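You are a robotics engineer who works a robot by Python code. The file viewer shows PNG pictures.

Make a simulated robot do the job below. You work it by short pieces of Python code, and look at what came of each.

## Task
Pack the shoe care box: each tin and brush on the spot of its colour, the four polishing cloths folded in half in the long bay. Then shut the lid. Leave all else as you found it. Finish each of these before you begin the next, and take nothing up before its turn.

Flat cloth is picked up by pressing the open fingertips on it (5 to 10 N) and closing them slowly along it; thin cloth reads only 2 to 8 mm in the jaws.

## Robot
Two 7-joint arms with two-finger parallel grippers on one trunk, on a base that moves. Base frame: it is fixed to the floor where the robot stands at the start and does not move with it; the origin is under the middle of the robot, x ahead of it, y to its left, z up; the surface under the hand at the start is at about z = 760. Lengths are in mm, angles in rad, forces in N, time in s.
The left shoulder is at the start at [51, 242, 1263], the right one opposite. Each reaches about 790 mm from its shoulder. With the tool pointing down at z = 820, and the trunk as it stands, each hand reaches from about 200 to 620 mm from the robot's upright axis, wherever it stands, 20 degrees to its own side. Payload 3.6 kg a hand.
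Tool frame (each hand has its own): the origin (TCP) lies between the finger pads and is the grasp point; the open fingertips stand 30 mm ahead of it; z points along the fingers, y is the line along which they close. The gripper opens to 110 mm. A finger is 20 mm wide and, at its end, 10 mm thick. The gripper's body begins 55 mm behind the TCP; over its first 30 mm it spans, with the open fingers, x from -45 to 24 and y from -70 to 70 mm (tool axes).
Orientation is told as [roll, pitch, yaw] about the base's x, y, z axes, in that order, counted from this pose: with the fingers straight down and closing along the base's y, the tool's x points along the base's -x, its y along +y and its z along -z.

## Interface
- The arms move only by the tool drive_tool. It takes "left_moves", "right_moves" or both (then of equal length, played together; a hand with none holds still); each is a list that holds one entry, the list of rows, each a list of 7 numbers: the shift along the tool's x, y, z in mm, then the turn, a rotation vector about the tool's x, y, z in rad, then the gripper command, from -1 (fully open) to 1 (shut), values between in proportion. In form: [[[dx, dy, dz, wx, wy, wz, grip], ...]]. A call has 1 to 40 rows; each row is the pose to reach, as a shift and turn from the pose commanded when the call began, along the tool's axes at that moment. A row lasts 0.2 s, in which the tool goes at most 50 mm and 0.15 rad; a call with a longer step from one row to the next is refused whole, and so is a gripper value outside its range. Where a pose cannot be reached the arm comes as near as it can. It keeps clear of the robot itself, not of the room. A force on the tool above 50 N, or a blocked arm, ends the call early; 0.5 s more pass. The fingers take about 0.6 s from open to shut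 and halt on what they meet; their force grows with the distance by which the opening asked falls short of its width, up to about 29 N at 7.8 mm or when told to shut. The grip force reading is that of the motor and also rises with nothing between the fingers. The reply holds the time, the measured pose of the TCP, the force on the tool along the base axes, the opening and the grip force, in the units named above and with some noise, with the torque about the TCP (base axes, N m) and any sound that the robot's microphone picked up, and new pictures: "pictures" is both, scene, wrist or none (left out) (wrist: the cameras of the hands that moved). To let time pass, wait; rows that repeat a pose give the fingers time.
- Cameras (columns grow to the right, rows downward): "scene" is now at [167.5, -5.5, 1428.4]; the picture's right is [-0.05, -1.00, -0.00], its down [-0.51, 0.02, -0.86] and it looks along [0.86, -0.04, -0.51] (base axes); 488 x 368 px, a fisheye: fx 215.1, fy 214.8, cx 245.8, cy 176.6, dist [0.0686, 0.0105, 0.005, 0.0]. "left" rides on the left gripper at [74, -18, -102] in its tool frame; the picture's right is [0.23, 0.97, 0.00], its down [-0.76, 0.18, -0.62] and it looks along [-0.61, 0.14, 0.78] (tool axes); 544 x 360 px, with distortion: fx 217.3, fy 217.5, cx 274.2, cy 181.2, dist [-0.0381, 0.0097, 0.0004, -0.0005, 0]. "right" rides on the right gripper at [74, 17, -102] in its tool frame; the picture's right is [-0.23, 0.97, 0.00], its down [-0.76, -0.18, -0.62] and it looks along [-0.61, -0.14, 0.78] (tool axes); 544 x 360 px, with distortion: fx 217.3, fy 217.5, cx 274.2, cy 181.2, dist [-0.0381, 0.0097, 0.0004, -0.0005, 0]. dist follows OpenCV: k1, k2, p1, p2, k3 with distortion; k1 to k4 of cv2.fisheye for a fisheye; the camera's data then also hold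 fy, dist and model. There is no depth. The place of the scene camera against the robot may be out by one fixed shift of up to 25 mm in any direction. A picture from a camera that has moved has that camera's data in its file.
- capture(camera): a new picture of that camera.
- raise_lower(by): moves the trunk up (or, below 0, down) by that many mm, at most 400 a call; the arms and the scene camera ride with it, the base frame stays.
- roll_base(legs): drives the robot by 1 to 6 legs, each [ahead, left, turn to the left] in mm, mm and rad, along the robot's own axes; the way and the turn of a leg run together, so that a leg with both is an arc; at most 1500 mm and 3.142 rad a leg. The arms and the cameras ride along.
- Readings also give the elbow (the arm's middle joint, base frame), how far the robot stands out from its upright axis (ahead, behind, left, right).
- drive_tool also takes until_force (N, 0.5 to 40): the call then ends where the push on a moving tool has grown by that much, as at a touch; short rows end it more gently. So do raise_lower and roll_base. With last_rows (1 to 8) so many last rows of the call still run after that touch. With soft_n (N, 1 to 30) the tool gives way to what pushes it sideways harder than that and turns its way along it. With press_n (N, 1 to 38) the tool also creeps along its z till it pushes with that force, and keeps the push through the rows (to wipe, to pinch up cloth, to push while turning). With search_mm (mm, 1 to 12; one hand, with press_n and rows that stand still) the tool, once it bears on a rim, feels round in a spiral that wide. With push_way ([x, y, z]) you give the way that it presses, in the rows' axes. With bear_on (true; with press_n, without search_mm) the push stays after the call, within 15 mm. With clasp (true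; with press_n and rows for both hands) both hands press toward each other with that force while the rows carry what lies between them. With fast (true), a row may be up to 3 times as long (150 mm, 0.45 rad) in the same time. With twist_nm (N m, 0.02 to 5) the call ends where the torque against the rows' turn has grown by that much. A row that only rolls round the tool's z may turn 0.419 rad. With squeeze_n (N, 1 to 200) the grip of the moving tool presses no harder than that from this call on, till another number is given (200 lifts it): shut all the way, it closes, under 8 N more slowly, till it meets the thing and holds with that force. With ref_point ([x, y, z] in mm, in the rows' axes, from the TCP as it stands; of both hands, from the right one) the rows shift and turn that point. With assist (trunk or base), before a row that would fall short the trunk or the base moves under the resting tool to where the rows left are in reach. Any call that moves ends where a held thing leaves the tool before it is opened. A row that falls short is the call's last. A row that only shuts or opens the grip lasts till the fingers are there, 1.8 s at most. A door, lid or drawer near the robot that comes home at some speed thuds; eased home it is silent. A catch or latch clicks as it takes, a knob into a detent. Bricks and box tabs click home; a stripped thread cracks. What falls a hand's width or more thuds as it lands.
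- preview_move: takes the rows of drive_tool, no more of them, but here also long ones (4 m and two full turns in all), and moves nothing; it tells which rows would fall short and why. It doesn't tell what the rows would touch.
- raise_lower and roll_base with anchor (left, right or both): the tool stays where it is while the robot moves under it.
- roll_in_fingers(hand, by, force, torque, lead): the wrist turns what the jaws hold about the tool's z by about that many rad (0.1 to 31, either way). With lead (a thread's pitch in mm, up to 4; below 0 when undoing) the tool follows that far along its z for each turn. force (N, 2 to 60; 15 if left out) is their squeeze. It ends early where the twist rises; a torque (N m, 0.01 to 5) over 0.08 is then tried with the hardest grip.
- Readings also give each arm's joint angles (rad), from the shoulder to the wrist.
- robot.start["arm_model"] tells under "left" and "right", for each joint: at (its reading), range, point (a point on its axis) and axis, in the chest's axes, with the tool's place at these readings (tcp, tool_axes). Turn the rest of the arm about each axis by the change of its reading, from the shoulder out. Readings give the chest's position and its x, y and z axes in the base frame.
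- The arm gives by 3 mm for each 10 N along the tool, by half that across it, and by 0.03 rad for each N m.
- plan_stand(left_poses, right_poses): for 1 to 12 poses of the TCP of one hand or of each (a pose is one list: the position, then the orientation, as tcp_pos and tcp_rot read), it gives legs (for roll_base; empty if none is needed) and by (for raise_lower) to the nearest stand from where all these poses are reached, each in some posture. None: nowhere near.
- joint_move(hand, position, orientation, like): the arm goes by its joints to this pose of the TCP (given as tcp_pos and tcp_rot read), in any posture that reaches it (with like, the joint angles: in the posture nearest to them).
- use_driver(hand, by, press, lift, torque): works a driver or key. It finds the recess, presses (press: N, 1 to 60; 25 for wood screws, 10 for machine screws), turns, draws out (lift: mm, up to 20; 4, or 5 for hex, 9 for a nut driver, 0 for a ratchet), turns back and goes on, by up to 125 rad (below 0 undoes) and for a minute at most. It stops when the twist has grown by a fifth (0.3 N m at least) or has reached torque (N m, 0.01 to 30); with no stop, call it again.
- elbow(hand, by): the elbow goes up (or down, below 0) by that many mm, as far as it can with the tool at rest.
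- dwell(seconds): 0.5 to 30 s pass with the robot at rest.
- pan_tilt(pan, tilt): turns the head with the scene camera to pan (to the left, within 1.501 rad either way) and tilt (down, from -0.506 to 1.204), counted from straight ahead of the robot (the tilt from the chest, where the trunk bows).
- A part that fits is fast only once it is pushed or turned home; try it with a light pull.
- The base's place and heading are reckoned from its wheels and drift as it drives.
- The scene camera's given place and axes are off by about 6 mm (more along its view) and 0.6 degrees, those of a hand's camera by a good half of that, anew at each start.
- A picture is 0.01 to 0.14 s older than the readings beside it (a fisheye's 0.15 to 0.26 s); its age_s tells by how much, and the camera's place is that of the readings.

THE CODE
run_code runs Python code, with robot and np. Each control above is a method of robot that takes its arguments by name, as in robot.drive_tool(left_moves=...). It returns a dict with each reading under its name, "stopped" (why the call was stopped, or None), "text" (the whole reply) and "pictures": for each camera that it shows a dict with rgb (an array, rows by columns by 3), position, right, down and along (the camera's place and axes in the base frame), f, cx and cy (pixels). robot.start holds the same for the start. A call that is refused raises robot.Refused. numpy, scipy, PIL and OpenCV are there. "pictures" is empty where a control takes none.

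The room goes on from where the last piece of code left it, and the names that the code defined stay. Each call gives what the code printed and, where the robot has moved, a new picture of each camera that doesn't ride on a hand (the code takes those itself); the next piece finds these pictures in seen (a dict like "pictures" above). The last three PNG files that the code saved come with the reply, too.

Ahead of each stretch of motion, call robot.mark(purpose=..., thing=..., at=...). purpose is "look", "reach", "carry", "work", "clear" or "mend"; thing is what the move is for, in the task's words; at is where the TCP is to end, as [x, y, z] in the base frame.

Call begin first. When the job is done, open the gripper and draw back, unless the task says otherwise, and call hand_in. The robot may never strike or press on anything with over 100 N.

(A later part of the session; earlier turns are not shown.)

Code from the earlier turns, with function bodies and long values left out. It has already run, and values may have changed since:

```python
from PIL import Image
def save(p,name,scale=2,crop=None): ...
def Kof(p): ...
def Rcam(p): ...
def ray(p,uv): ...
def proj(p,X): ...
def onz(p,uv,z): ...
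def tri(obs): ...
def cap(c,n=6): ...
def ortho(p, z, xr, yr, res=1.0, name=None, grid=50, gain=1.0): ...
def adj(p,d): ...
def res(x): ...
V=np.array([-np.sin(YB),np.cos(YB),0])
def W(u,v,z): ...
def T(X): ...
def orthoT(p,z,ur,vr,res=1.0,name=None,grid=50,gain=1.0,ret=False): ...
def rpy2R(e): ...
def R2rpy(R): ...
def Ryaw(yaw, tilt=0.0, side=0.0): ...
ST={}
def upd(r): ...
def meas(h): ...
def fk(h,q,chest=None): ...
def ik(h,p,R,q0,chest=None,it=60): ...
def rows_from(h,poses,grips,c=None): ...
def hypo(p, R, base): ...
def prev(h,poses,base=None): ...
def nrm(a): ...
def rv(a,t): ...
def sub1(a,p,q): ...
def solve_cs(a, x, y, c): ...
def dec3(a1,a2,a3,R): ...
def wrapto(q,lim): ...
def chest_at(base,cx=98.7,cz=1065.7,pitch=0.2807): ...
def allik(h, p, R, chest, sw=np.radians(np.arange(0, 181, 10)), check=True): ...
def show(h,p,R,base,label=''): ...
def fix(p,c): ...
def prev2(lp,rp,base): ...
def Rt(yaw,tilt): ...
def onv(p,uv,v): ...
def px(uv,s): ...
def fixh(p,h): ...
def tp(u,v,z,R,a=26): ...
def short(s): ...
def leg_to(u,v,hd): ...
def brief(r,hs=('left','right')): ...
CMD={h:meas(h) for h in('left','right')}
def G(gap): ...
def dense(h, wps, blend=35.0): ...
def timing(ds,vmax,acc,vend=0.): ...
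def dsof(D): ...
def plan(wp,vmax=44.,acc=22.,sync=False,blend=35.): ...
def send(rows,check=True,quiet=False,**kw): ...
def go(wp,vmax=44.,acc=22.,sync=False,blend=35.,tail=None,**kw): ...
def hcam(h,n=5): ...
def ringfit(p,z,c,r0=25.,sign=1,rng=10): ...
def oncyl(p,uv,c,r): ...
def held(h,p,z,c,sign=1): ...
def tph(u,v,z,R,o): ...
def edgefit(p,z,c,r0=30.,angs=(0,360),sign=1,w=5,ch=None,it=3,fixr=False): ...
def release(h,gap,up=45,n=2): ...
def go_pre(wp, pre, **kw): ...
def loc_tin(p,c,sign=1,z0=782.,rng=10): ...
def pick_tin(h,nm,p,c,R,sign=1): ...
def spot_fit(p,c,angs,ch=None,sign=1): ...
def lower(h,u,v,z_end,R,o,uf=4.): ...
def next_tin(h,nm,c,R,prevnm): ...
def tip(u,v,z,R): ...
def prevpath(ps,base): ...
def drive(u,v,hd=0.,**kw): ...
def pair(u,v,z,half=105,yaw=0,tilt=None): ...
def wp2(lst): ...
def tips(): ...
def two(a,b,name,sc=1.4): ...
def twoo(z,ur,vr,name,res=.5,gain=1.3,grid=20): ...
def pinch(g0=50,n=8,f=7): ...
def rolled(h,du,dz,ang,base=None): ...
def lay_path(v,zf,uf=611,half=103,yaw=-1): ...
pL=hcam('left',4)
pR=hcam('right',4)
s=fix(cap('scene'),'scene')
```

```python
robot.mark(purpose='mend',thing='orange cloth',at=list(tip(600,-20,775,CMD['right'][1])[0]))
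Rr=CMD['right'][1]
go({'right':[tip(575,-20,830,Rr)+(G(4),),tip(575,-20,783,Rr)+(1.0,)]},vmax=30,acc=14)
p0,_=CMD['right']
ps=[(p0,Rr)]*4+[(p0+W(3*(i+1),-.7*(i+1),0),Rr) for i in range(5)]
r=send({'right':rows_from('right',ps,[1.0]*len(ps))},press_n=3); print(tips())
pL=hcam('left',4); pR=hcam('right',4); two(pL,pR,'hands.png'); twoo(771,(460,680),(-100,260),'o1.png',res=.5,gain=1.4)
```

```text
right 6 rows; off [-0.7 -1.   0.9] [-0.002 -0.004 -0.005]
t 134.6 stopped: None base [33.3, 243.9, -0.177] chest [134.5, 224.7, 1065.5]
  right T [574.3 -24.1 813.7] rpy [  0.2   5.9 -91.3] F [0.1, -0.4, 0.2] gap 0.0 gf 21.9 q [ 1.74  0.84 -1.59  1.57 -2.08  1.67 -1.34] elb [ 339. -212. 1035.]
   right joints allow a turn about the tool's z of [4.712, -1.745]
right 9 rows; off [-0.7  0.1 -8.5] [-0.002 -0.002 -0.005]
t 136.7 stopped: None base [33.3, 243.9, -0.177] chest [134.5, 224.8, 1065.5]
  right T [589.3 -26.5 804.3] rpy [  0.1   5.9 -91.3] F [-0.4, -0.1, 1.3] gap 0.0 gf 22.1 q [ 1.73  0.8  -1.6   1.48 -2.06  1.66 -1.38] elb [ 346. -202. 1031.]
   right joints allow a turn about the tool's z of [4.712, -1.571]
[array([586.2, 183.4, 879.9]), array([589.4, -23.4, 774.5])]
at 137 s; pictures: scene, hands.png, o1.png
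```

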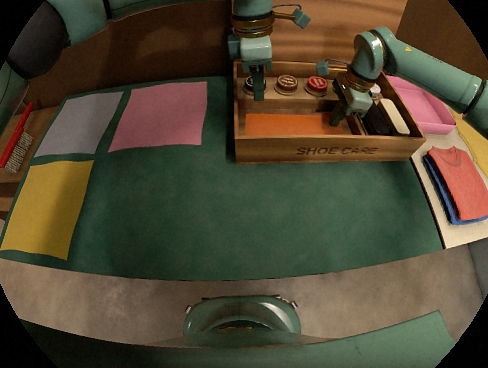

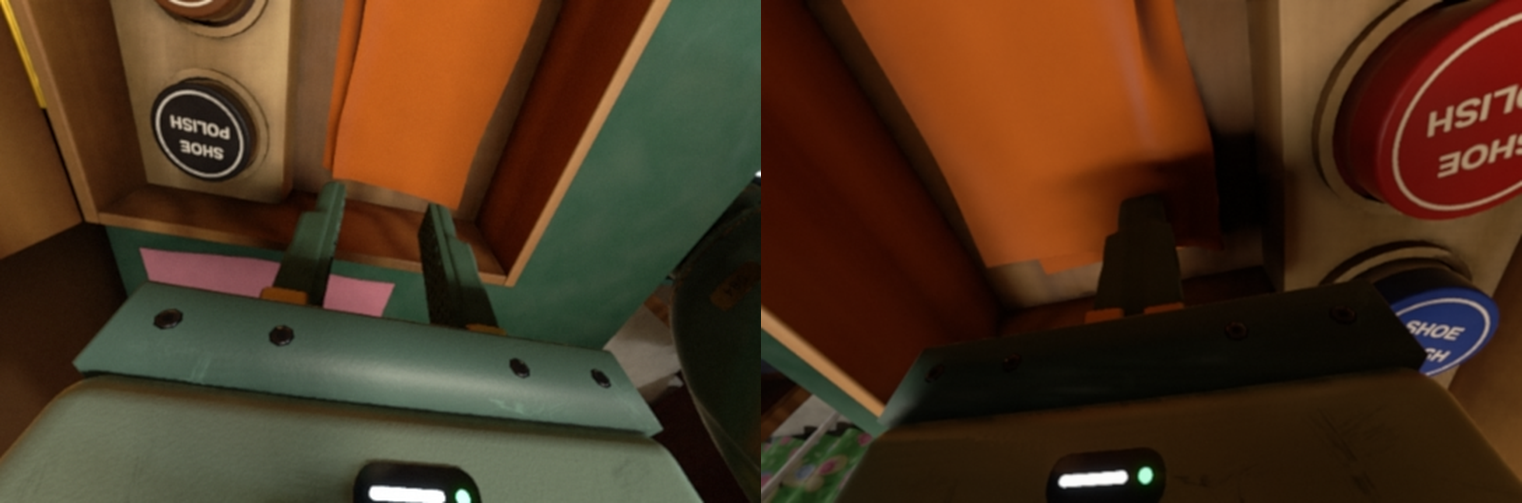

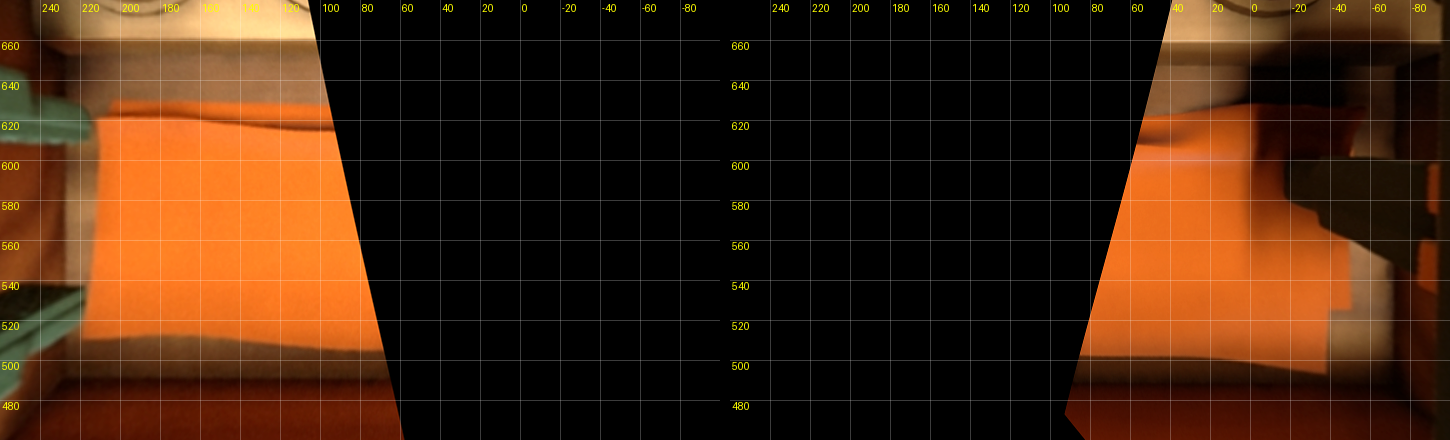

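```python
Rc2=Rt(-180,0)
robot.mark(purpose='mend',thing='orange cloth',at=list(tip(509,-10,772,Rc2)[0]))
go({'right':[tip(587,-22,795,Rr)+(G(10),10),tip(535,-10,805,Rt(-170,0))+(G(34),20),tip(509,-9,784,Rc2)+(G(34),)]},vmax=40,acc=18); print(tips())
pR=hcam('right',4); save(pR,'right.png',2); orthoT(pR,771,(470,660),(-90,90),0.25,'o1.png',grid=10,gain=2)
```

```text
right 16 rows; off [ 0.3 -1.2 -0.8] [-0.001 -0.003  0.004]
t 140.3 stopped: None base [33.3, 243.9, -0.177] chest [134.4, 224.6, 1065.5]
  right T [509.3 -10.2 813.2] rpy [  0.    0.2 180.3] F [0.3, -0.3, 0.3] gap 33.9 gf 0.1 q [ 1.61  0.92 -1.44  1.88 -2.34  1.88  0.35] elb [ 318. -229. 1013.]
   right joints allow a turn about the tool's z of [2.967, -3.491]
[array([586.2, 183.3, 879.9]), array([509.4, -10.2, 783.2])]
at 140 s; pictures: scene, right.png, o1.png
```

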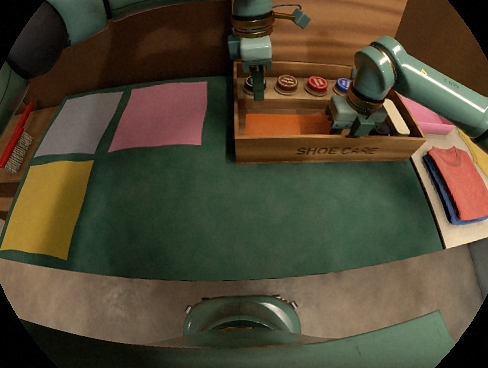

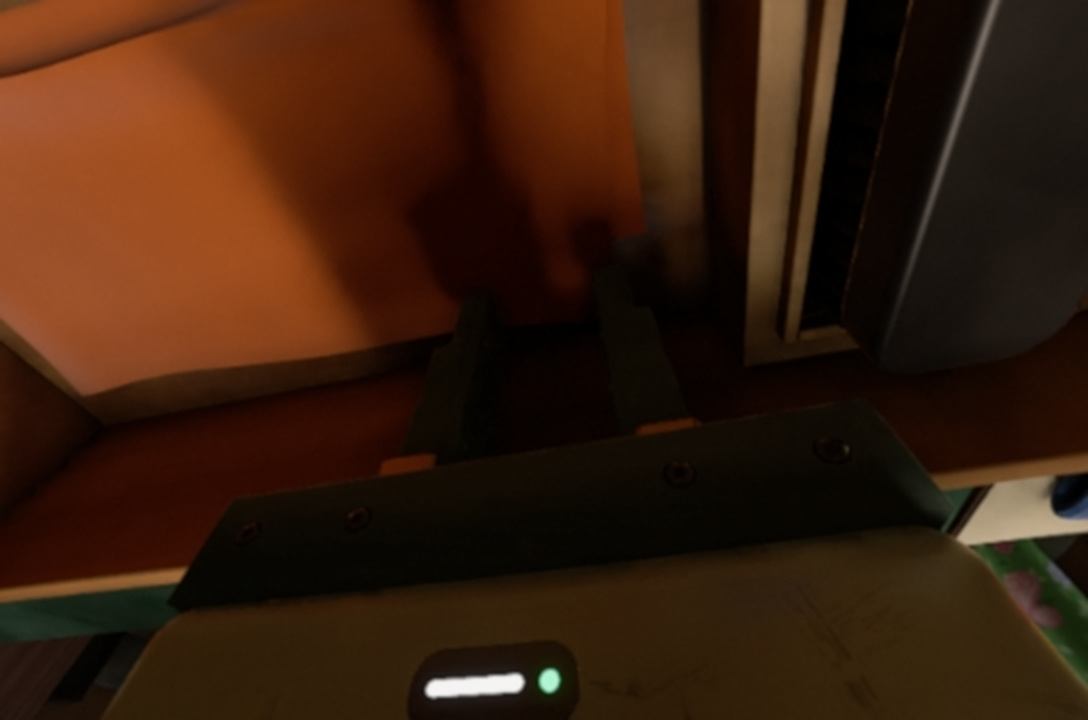

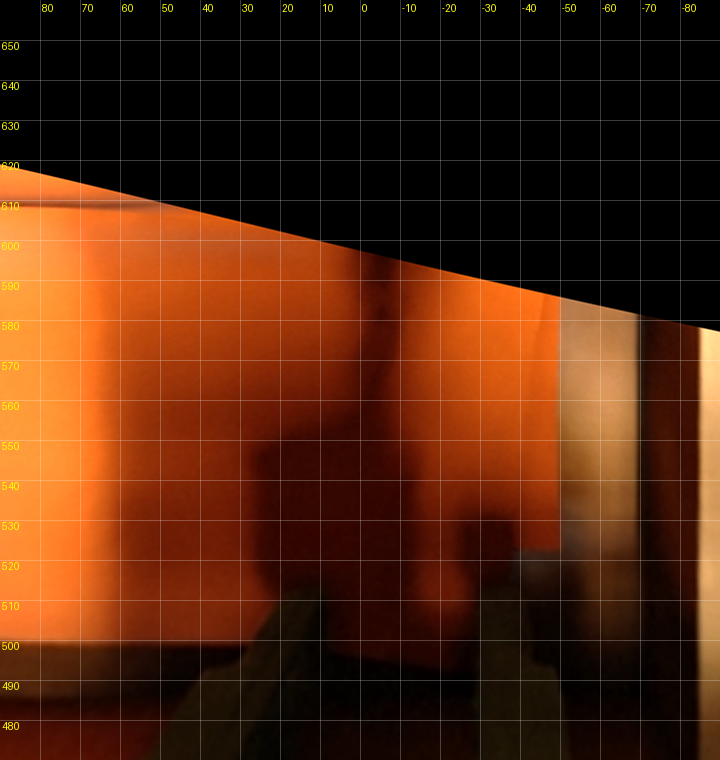

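```python
go({'right':[tip(505.7,-8,774,Rc2)+(G(34),)]},vmax=15,acc=14,quiet=True)
gs=[G(34)]*4+[G(34*(1-(i+1)/7)) for i in range(7)]+[1.0,1.0]
r=send({'right':[[0.,0,0,0,0,0,g] for g in gs]},press_n=8); print(tips())
pR=hcam('right',4); a=orthoT(pR,771,(470,620),(-90,90),0.25,'o1.png',grid=10,gain=2.5)
if ST['right_finger_gap']>1:
    go({'right':[tip(512,-8,795,Rc2)+(1.0,10),tip(545,-8,822,Rc2)+(1.0,)]},vmax=20,acc=12); print(tips())
pR=hcam('right',4); pL=hcam('left',4); two(pL,pR,'hands.png'); s=fix(cap('scene'),'scene'); save(s,'scene.png',5,(210,30,440,190))
```

```text
right 13 rows; off [ 0.2 -0.3 -2. ] [ 0.004 -0.008  0.006]
t 154.4 stopped: None base [33.3, 243.9, -0.177] chest [134.0, 225.1, 1065.6]
  right T [505.9  -8.3 802. ] rpy [ -0.3   0.4 180.4] F [0.3, 0.8, 7.8] gap 5.3 gf 4.0 q [ 1.58  0.92 -1.44  1.89 -2.35  1.86  0.36] elb [ 316. -229. 1007.]
   left_mean force [-0.03, 0.15, 0.08]
   right_mean force [0.11, 0.19, 7.79]
   right joints allow a turn about the tool's z of [2.967, -3.491]
[array([585.8, 183.6, 880.3]), array([506.1,  -8.2, 772. ])]
right 5 rows; off [ 0.3 -0.6 -4.3] [-0.002  0.005 -0.003]
t 155.7 stopped: None base [33.3, 243.9, -0.177] chest [134.5, 224.7, 1065.5]
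  right T [545.3  -8.6 847.7] rpy [  0.2  -0.3 179.9] F [0.0, -0.3, -0.2] gap 2.5 gf 29.1 q [ 1.71  0.84 -1.45  1.73 -2.3   1.96  0.24] elb [ 339. -211. 1032.]
   right joints allow a turn about the tool's z of [3.142, -3.316]
[array([586.2, 183.3, 880.1]), array([545.2,  -8.7, 817.7])]
at 156 s; pictures: scene, o1.png, hands.png, scene.png
```

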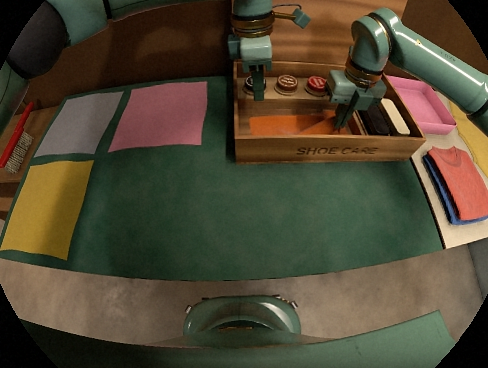

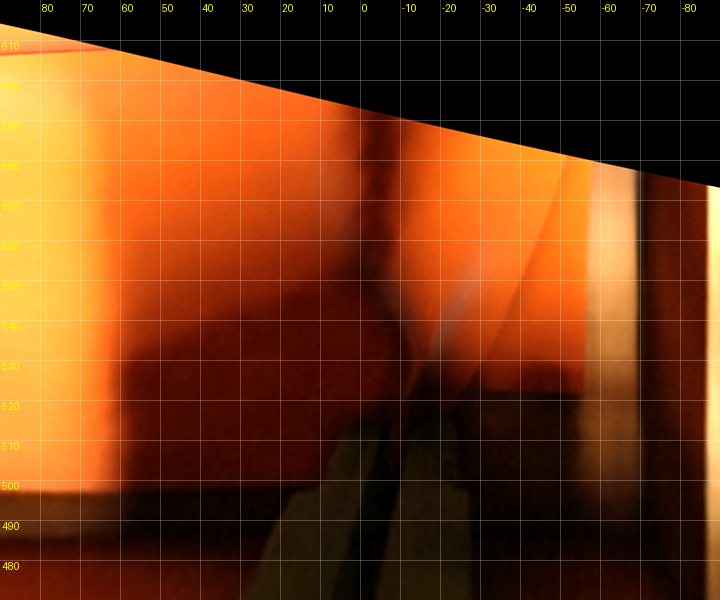

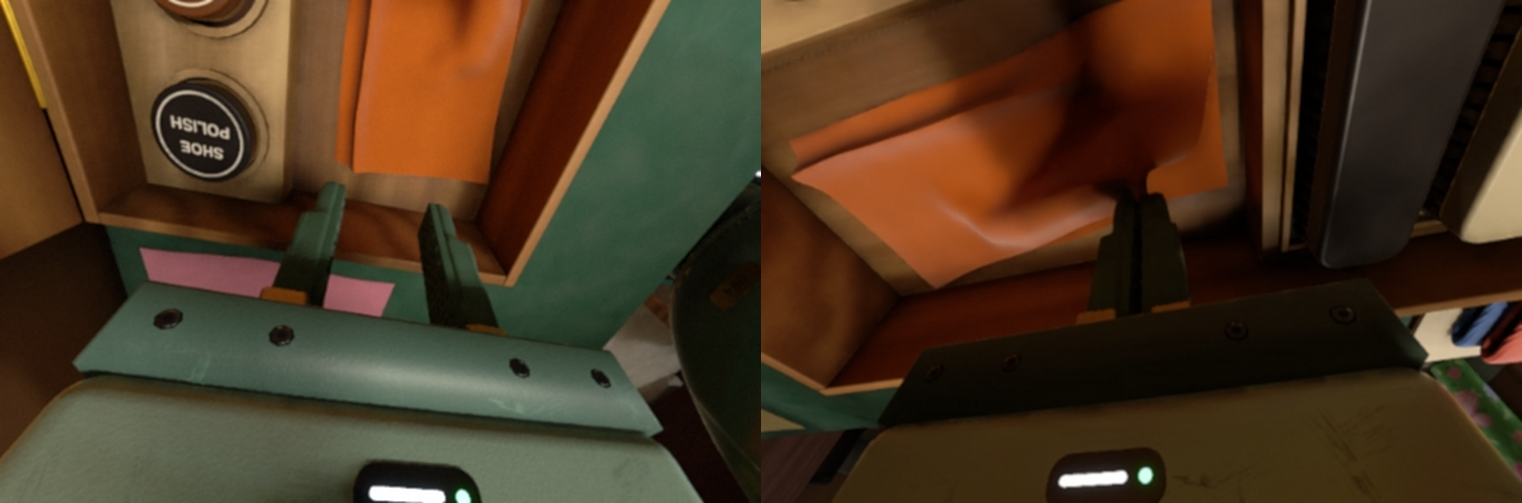

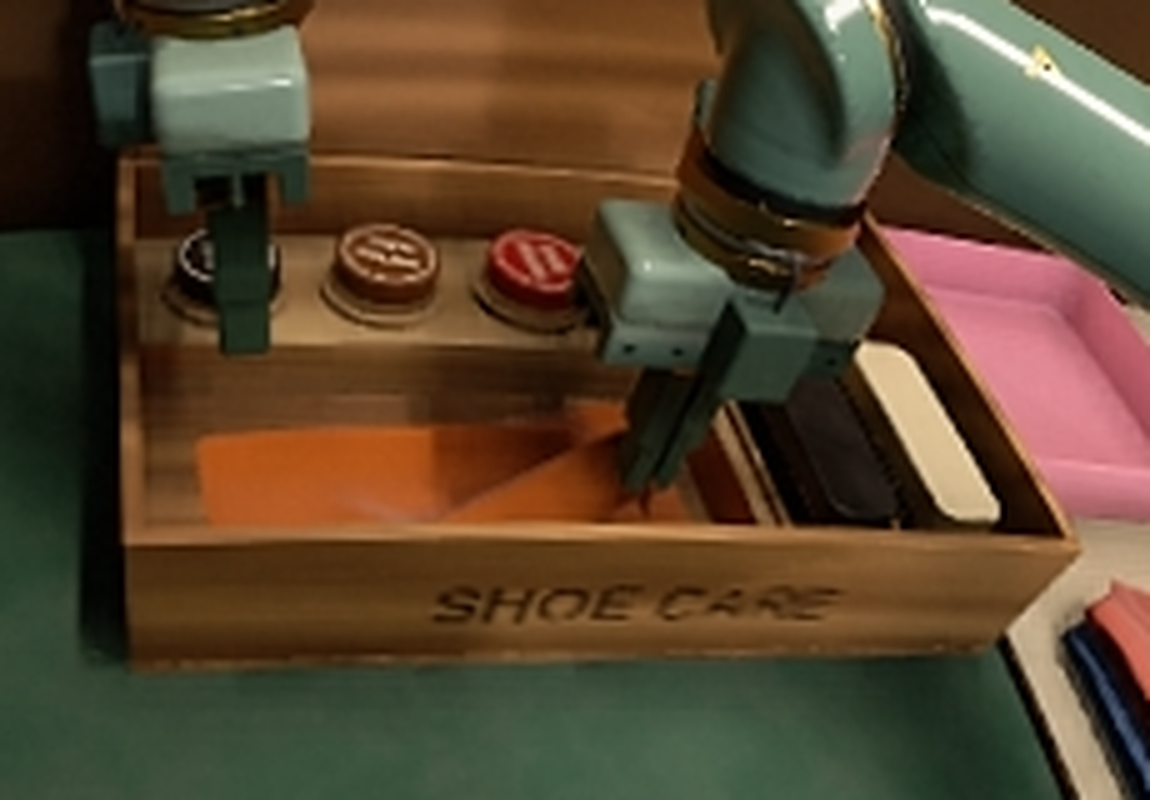

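```python
twoo(771,(460,680),(-100,260),'o1.png',res=.5,gain=1.7); save(pR,'right.png',2.4)
```

```text
at 156 s; pictures: o1.png, right.png
```

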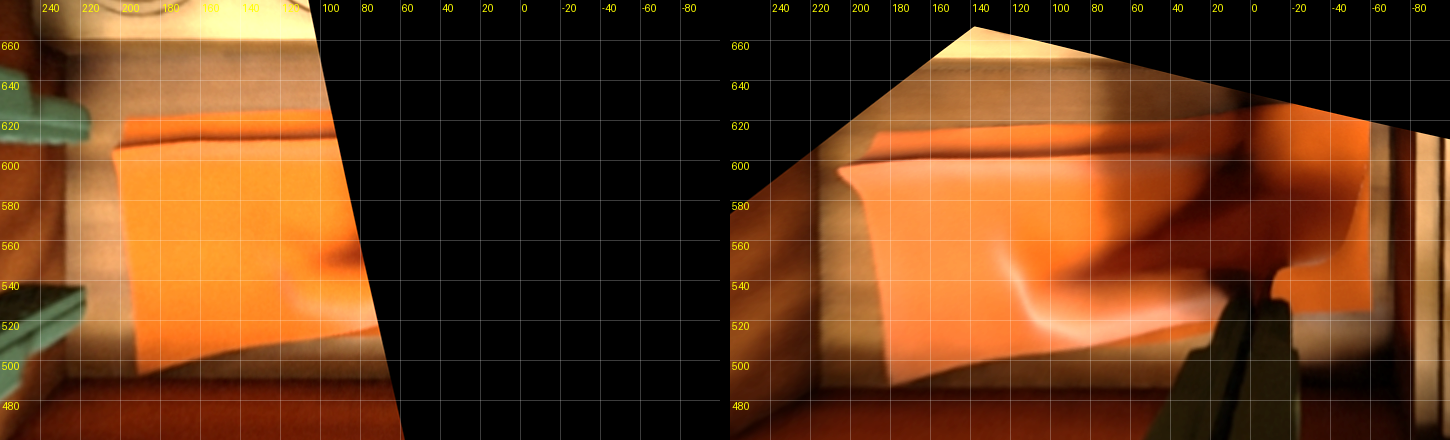

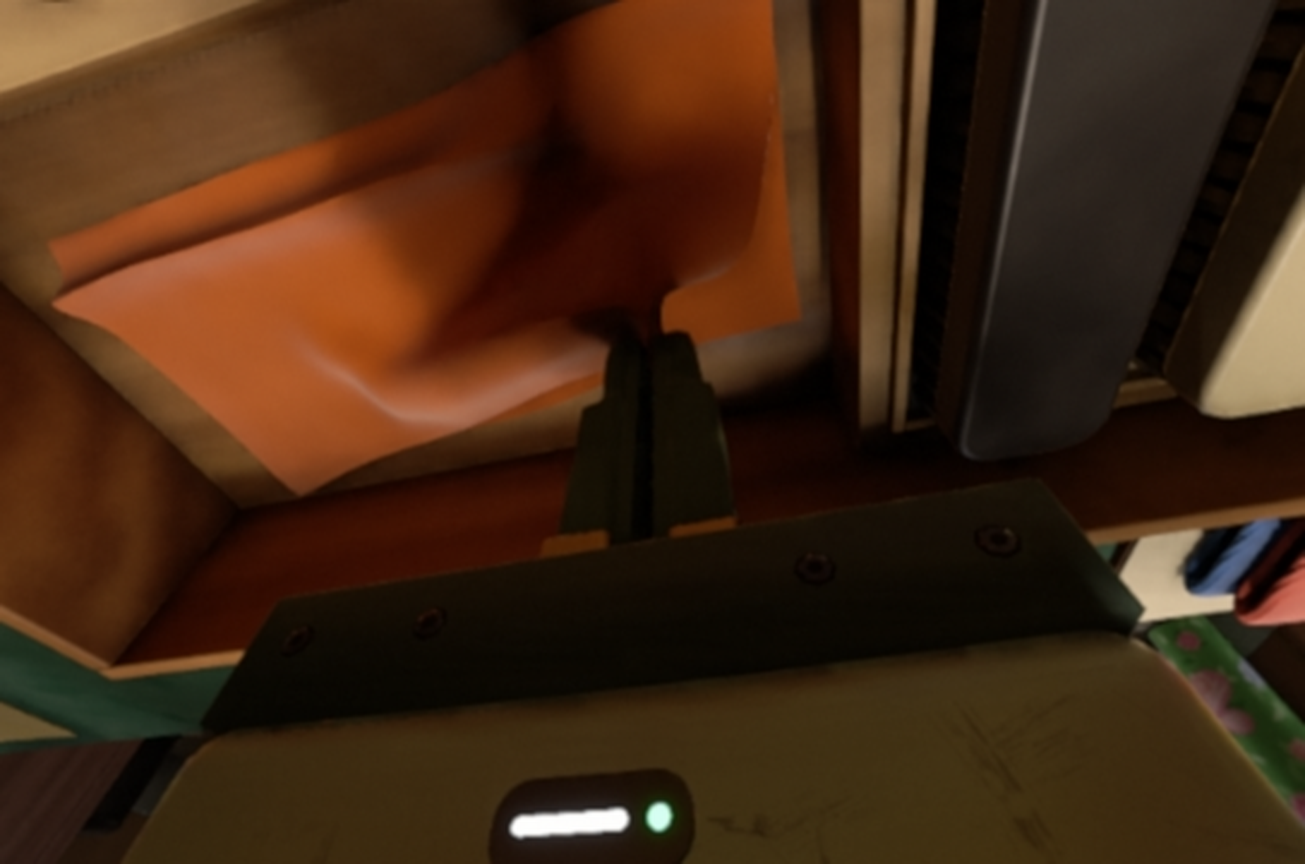

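```python
CMD['right']=(meas('right')[0],CMD['right'][1])
go({'right':[tip(538,-16,798,Rc2)+(1.0,10),tip(533,-24,781,Rc2)+(1.0,)]},vmax=15,acc=10,tail=[G(20),G(44),G(44)]); print(tips())
robot.mark(purpose='clear',thing='orange cloth',at=list(pair(585,79,880,half=105,yaw=-1)[1][0]))
go({'right':[tip(536,-22,840,Rc2)+(G(44),20),pair(585,79,880,half=105,yaw=-1)[1]+(G(36),)]},vmax=40,acc=18)
pL=hcam('left',4); pR=hcam('right',4); two(pL,pR,'hands.png'); twoo(771,(460,680),(-100,260),'o1.png',res=.5,gain=1.4)
s=fix(cap('scene'),'scene'); save(s,'scene.png',5,(210,30,440,190))
```

```text
right 8 rows; off [-0.8  0.1  0. ] [-0.001  0.005 -0.003]
t 157.9 stopped: None base [33.3, 243.9, -0.177] chest [134.5, 224.6, 1065.5]
  right T [532.2 -23.9 811. ] rpy [  0.1  -0.3 179.9] F [0.4, -0.2, 0.0] gap 44.5 gf 0.0 q [ 1.62  0.89 -1.45  1.77 -2.32  1.88  0.26] elb [ 324. -224. 1014.]
   left_mean force [0.04, 0.1, 0.0]
   right_mean force [0.3, -0.19, 0.16]
   right joints allow a turn about the tool's z of [2.967, -3.491]
[array([586.2, 183.3, 880. ]), array([532.1, -24. , 781. ])]
right 17 rows; off [0.4 0.3 0.2] [-0.007  0.008 -0.002]
t 161.7 stopped: None base [33.3, 243.9, -0.177] chest [134.5, 224.7, 1065.5]
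  right T [583.5 -28.8 910. ] rpy [ -0.4   5.5 -91.2] F [-0.2, 0.0, 0.0] gap 35.3 gf 0.0 q [ 1.96  0.82 -1.61  1.51 -2.03  1.89 -1.47] elb [ 343. -207. 1084.]
   right joints allow a turn about the tool's z of [4.887, -1.571]
at 162 s; pictures: scene, hands.png, o1.png, scene.png
```

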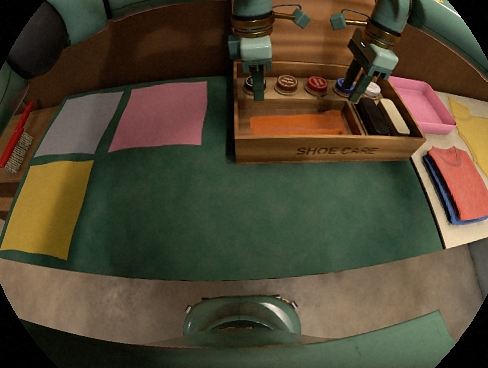

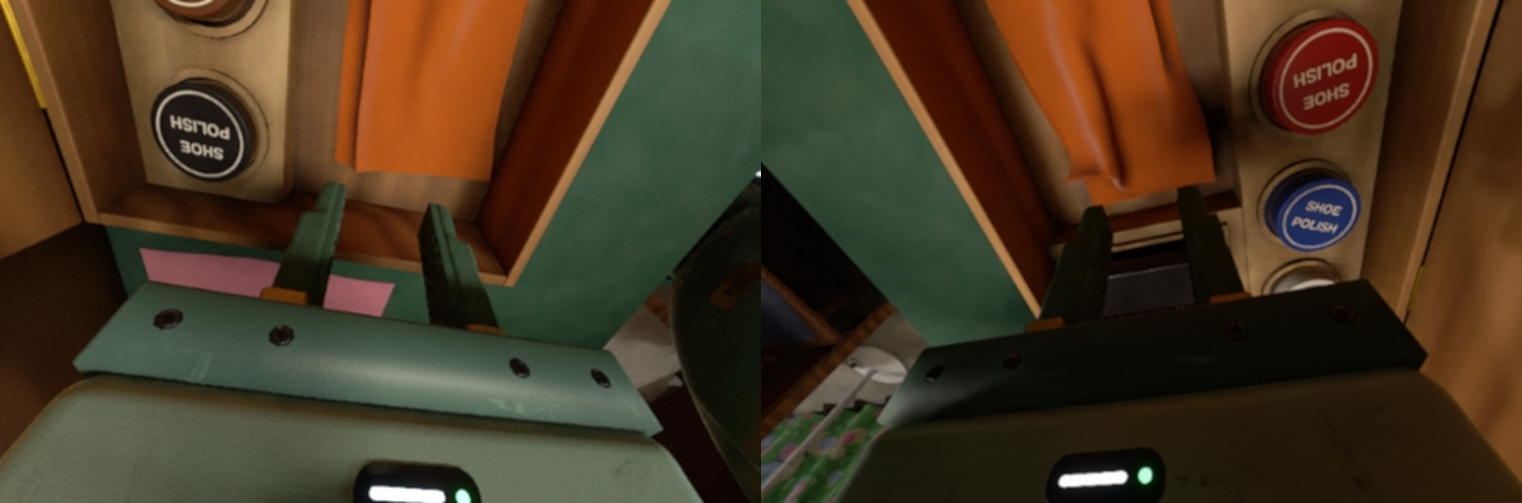

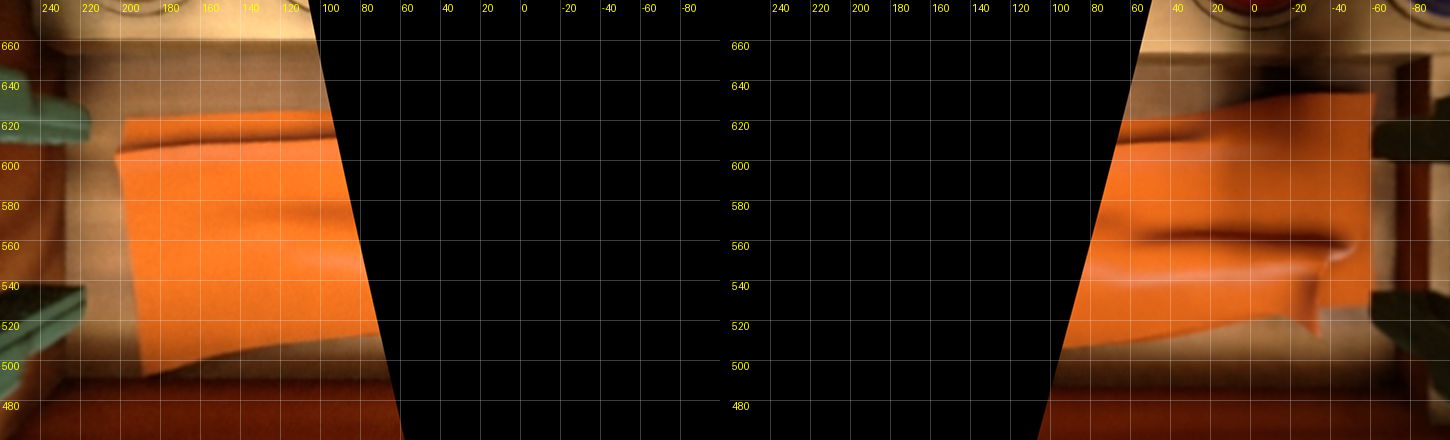

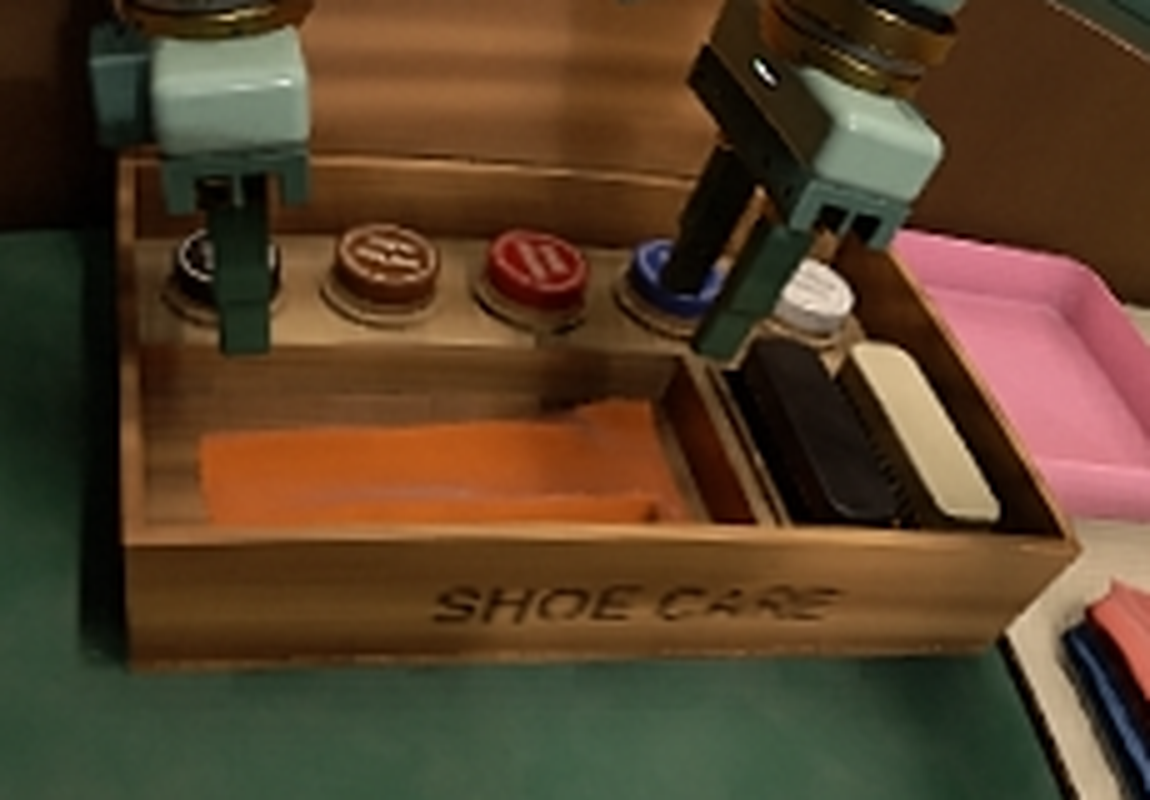

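```python
pR=hcam('right',10); s=fix(cap('scene',10),'scene'); pL=hcam('left',10)
def zoom(p,box,sc,name,gam=.7):
    im=Image.fromarray((255*(p['rgb']/255.)**gam).astype(np.uint8)).crop(box); im.resize((im.width*sc,im.height*sc),Image.BICUBIC).save(name)
zoom(pR,(150,0,350,170),6,'right.png'); zoom(s,(290,100,370,145),14,'scene.png'); zoom(pL,(220,0,400,160),6,'left.png')
```

```text
at 162 s; pictures: right.png, scene.png, left.png
```

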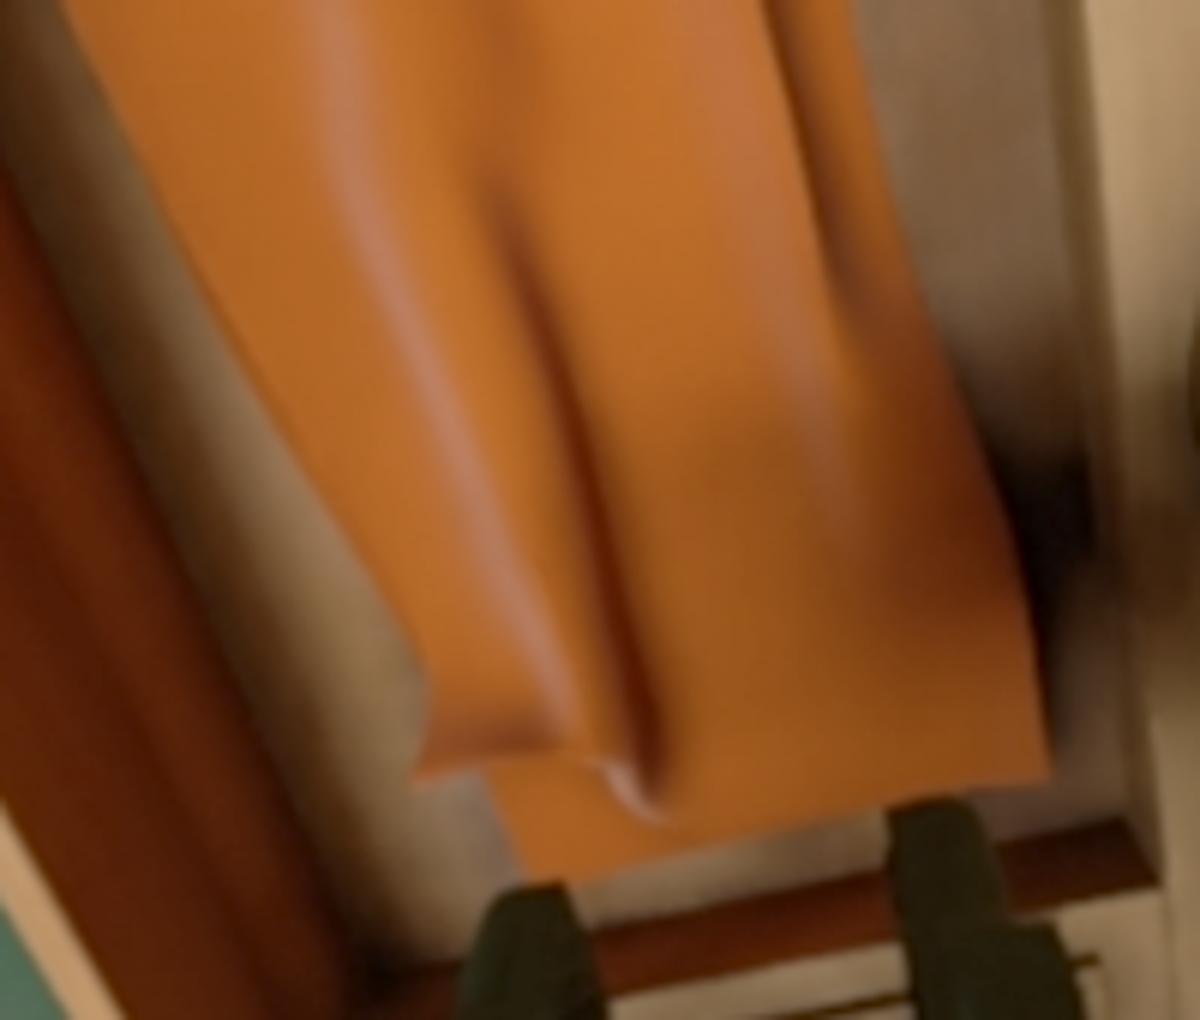

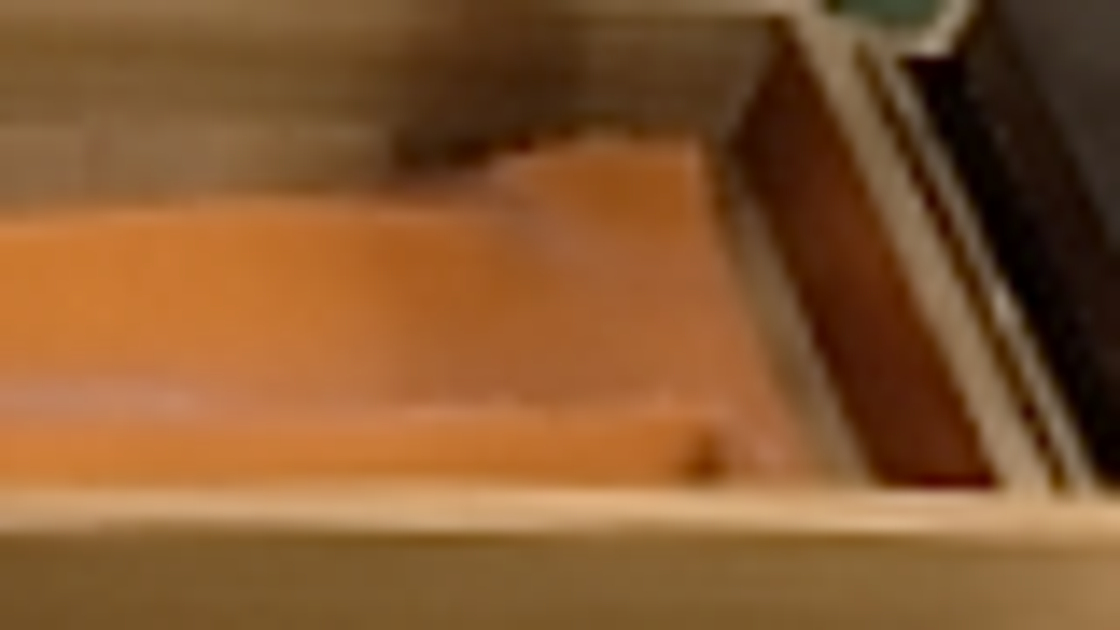

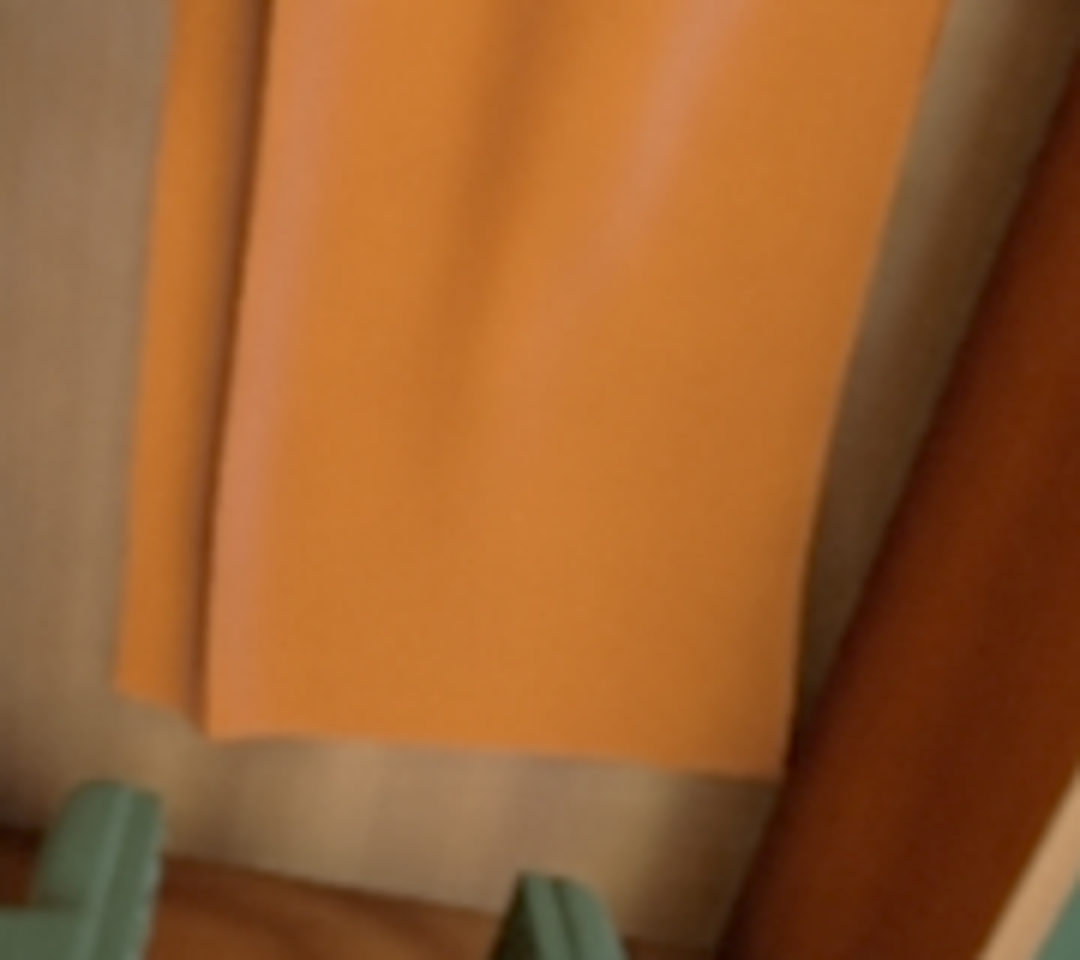

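```python
RL=Rt(180,0); RR=Rt(-180,0)
robot.mark(purpose='mend',thing='orange cloth',at=list(tip(507,163,772,RL)[0]))
go({'left':[tip(560,180,870,Rt(135,-4))+(G(34),30),tip(515,165,825,Rt(175,0))+(G(30),20),tip(508,163,790,RL)+(G(30),)],
    'right':[tip(565,-30,870,Rt(-135,-4))+(G(34),30),tip(532,-27,830,Rt(-175,0))+(G(30),20),tip(528,-27,802,RR)+(G(30),)]},vmax=42,acc=18,sync=True); print(tips())
pL=hcam('left',6); pR=hcam('right',6); two(pL,pR,'hands.png')
I=Image.new('RGB',(1290,640)); I.paste(orthoT(pL,772,(470,630),(90,250),.25,grid=10,gain=2.2,ret=True),(0,0)); I.paste(orthoT(pR,772,(470,630),(-90,70),.25,grid=10,gain=2.2,ret=True),(650,0)); I.save('o1.png')
```

```text
left 15 rows; off [-1.2 -0.8  0. ] [-0.003  0.006 -0.002]
right 15 rows; off [-0.3 -0.1 -0.1] [-0.006  0.008 -0.003]
t 165.0 stopped: None base [33.3, 243.9, -0.177] chest [134.4, 224.8, 1065.5]
  left T [506.8 162.2 820. ] rpy [  0.2  -0.3 179.9] F [0.1, 0.3, 0.2] gap 29.7 gf 0.1 q [ 1.92 -0.08 -1.82  1.31 -1.91  1.6   0.9 ] elb [ 423.  433. 1073.]
  right T [527.7 -27.1 831.9] rpy [  0.4  -0.4 179.9] F [-0.1, -0.2, 0.4] gap 29.4 gf 0.1 q [ 1.68  0.91 -1.46  1.8  -2.3   1.92  0.26] elb [ 321. -228. 1027.]
   left joints allow a turn about the tool's z of [3.84, -2.443]
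   right joints allow a turn about the tool's z of [3.142, -3.316]
[array([506.6, 162.1, 790. ]), array([527.5, -27.3, 801.9])]
at 165 s; pictures: scene, hands.png, o1.png
```

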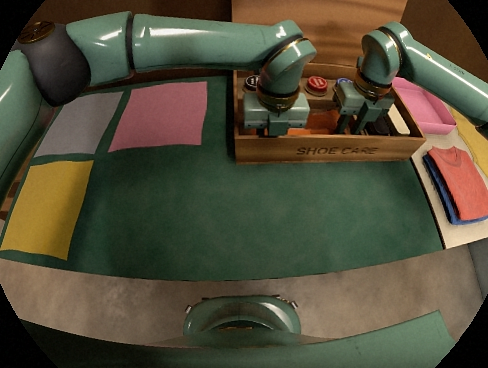

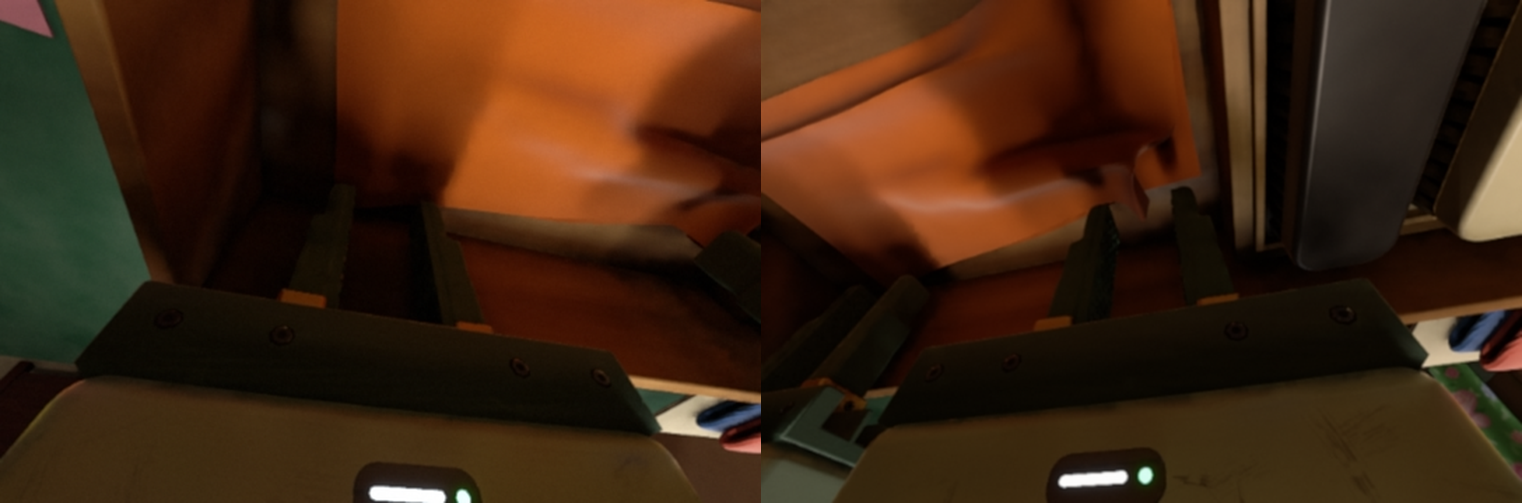

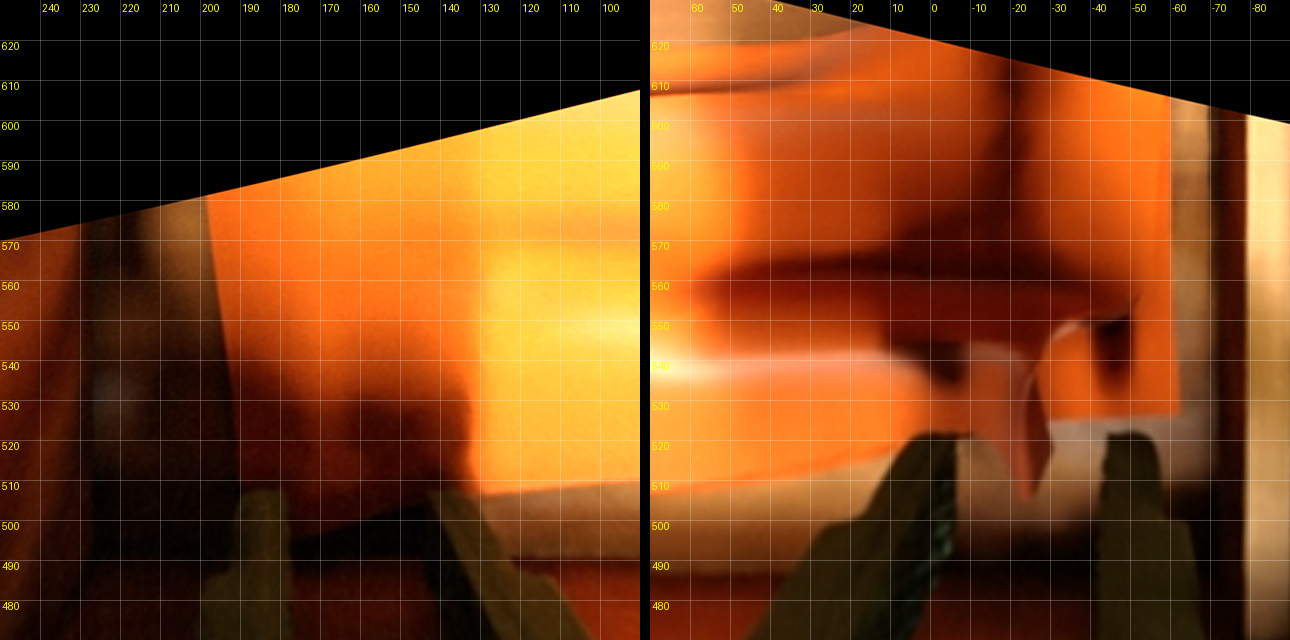

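```python
go({'left':[tip(508.5,163.5,774.5,RL)+(G(30),)],'right':[tip(527,-27,777.5,RR)+(G(30),)]},vmax=14,acc=12,tail={'left':[None]*3,'right':[G(14),1.0,1.0]})
def onesided(h,g0,dirv,n=6,hold=3):
    # the finger on the side dirv stays where it is, the other one travels
    p0,Rc=CMD[h]; fr=[0]*hold+[(i+1)/n for i in range(n)]+[1,1]; fg=[0]+fr[:-1]
    return rows_from(h,[(p0+dirv*(g0-2.5)/2*f,Rc) for f in fr]+[(p0+dirv*(g0-2.5)/2,Rc)],[G(g0*(1-f)) for f in fg]+[1.0])
r=send({'left':onesided('left',30,-V)},press_n=8); print(tips())
pL=hcam('left',3); pR=hcam('right',3); two(pL,pR,'hands.png')
```

```text
left 6 rows; off [-1.4 -1.3  0.8] [-0.001  0.005 -0.002]
right 6 rows; off [-0.2  0.3  0.1] [-0.005  0.011 -0.002]
t 171.9 stopped: None base [33.3, 243.9, -0.177] chest [134.4, 224.6, 1065.5]
  left T [507.1 162.2 805.3] rpy [  0.1  -0.3 179.9] F [-0.1, 0.3, 0.3] gap 29.7 gf 0.1 q [ 1.89 -0.08 -1.84  1.3  -1.92  1.57  0.9 ] elb [ 423.  432. 1064.]
  right T [526.8 -26.7 807.6] rpy [  0.4  -0.6 179.9] F [-0.2, -0.1, 0.2] gap 2.5 gf 29.3 q [ 1.63  0.91 -1.47  1.78 -2.31  1.87  0.28] elb [ 321. -226. 1015.]
   left_mean force [0.03, 0.07, 0.27]
   right_mean force [-0.27, -0.29, 0.24]
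   left joints allow a turn about the tool's z of [3.84, -2.443]
   right joints allow a turn about the tool's z of [2.967, -3.491]
left 12 rows; off [-1.4 -0.8 -2. ] [-0.007  0.003  0.002]
t 179.3 stopped: None base [33.3, 243.9, -0.177] chest [134.0, 224.9, 1065.6]
  left T [507.1 148.9 802.5] rpy [  0.4  -0.1 180.1] F [0.6, 0.8, 7.8] gap 8.4 gf 10.3 q [ 1.88 -0.12 -1.84  1.25 -1.92  1.57  0.9 ] elb [ 420.  418. 1060.]
   left_mean force [0.53, 0.78, 7.86]
   right_mean force [-0.21, -0.26, 0.23]
   left joints allow a turn about the tool's z of [3.84, -2.443]
[array([507.1, 148.7, 772.5]), array([526.2, -26.7, 777.9])]
at 179 s; pictures: scene, hands.png
```

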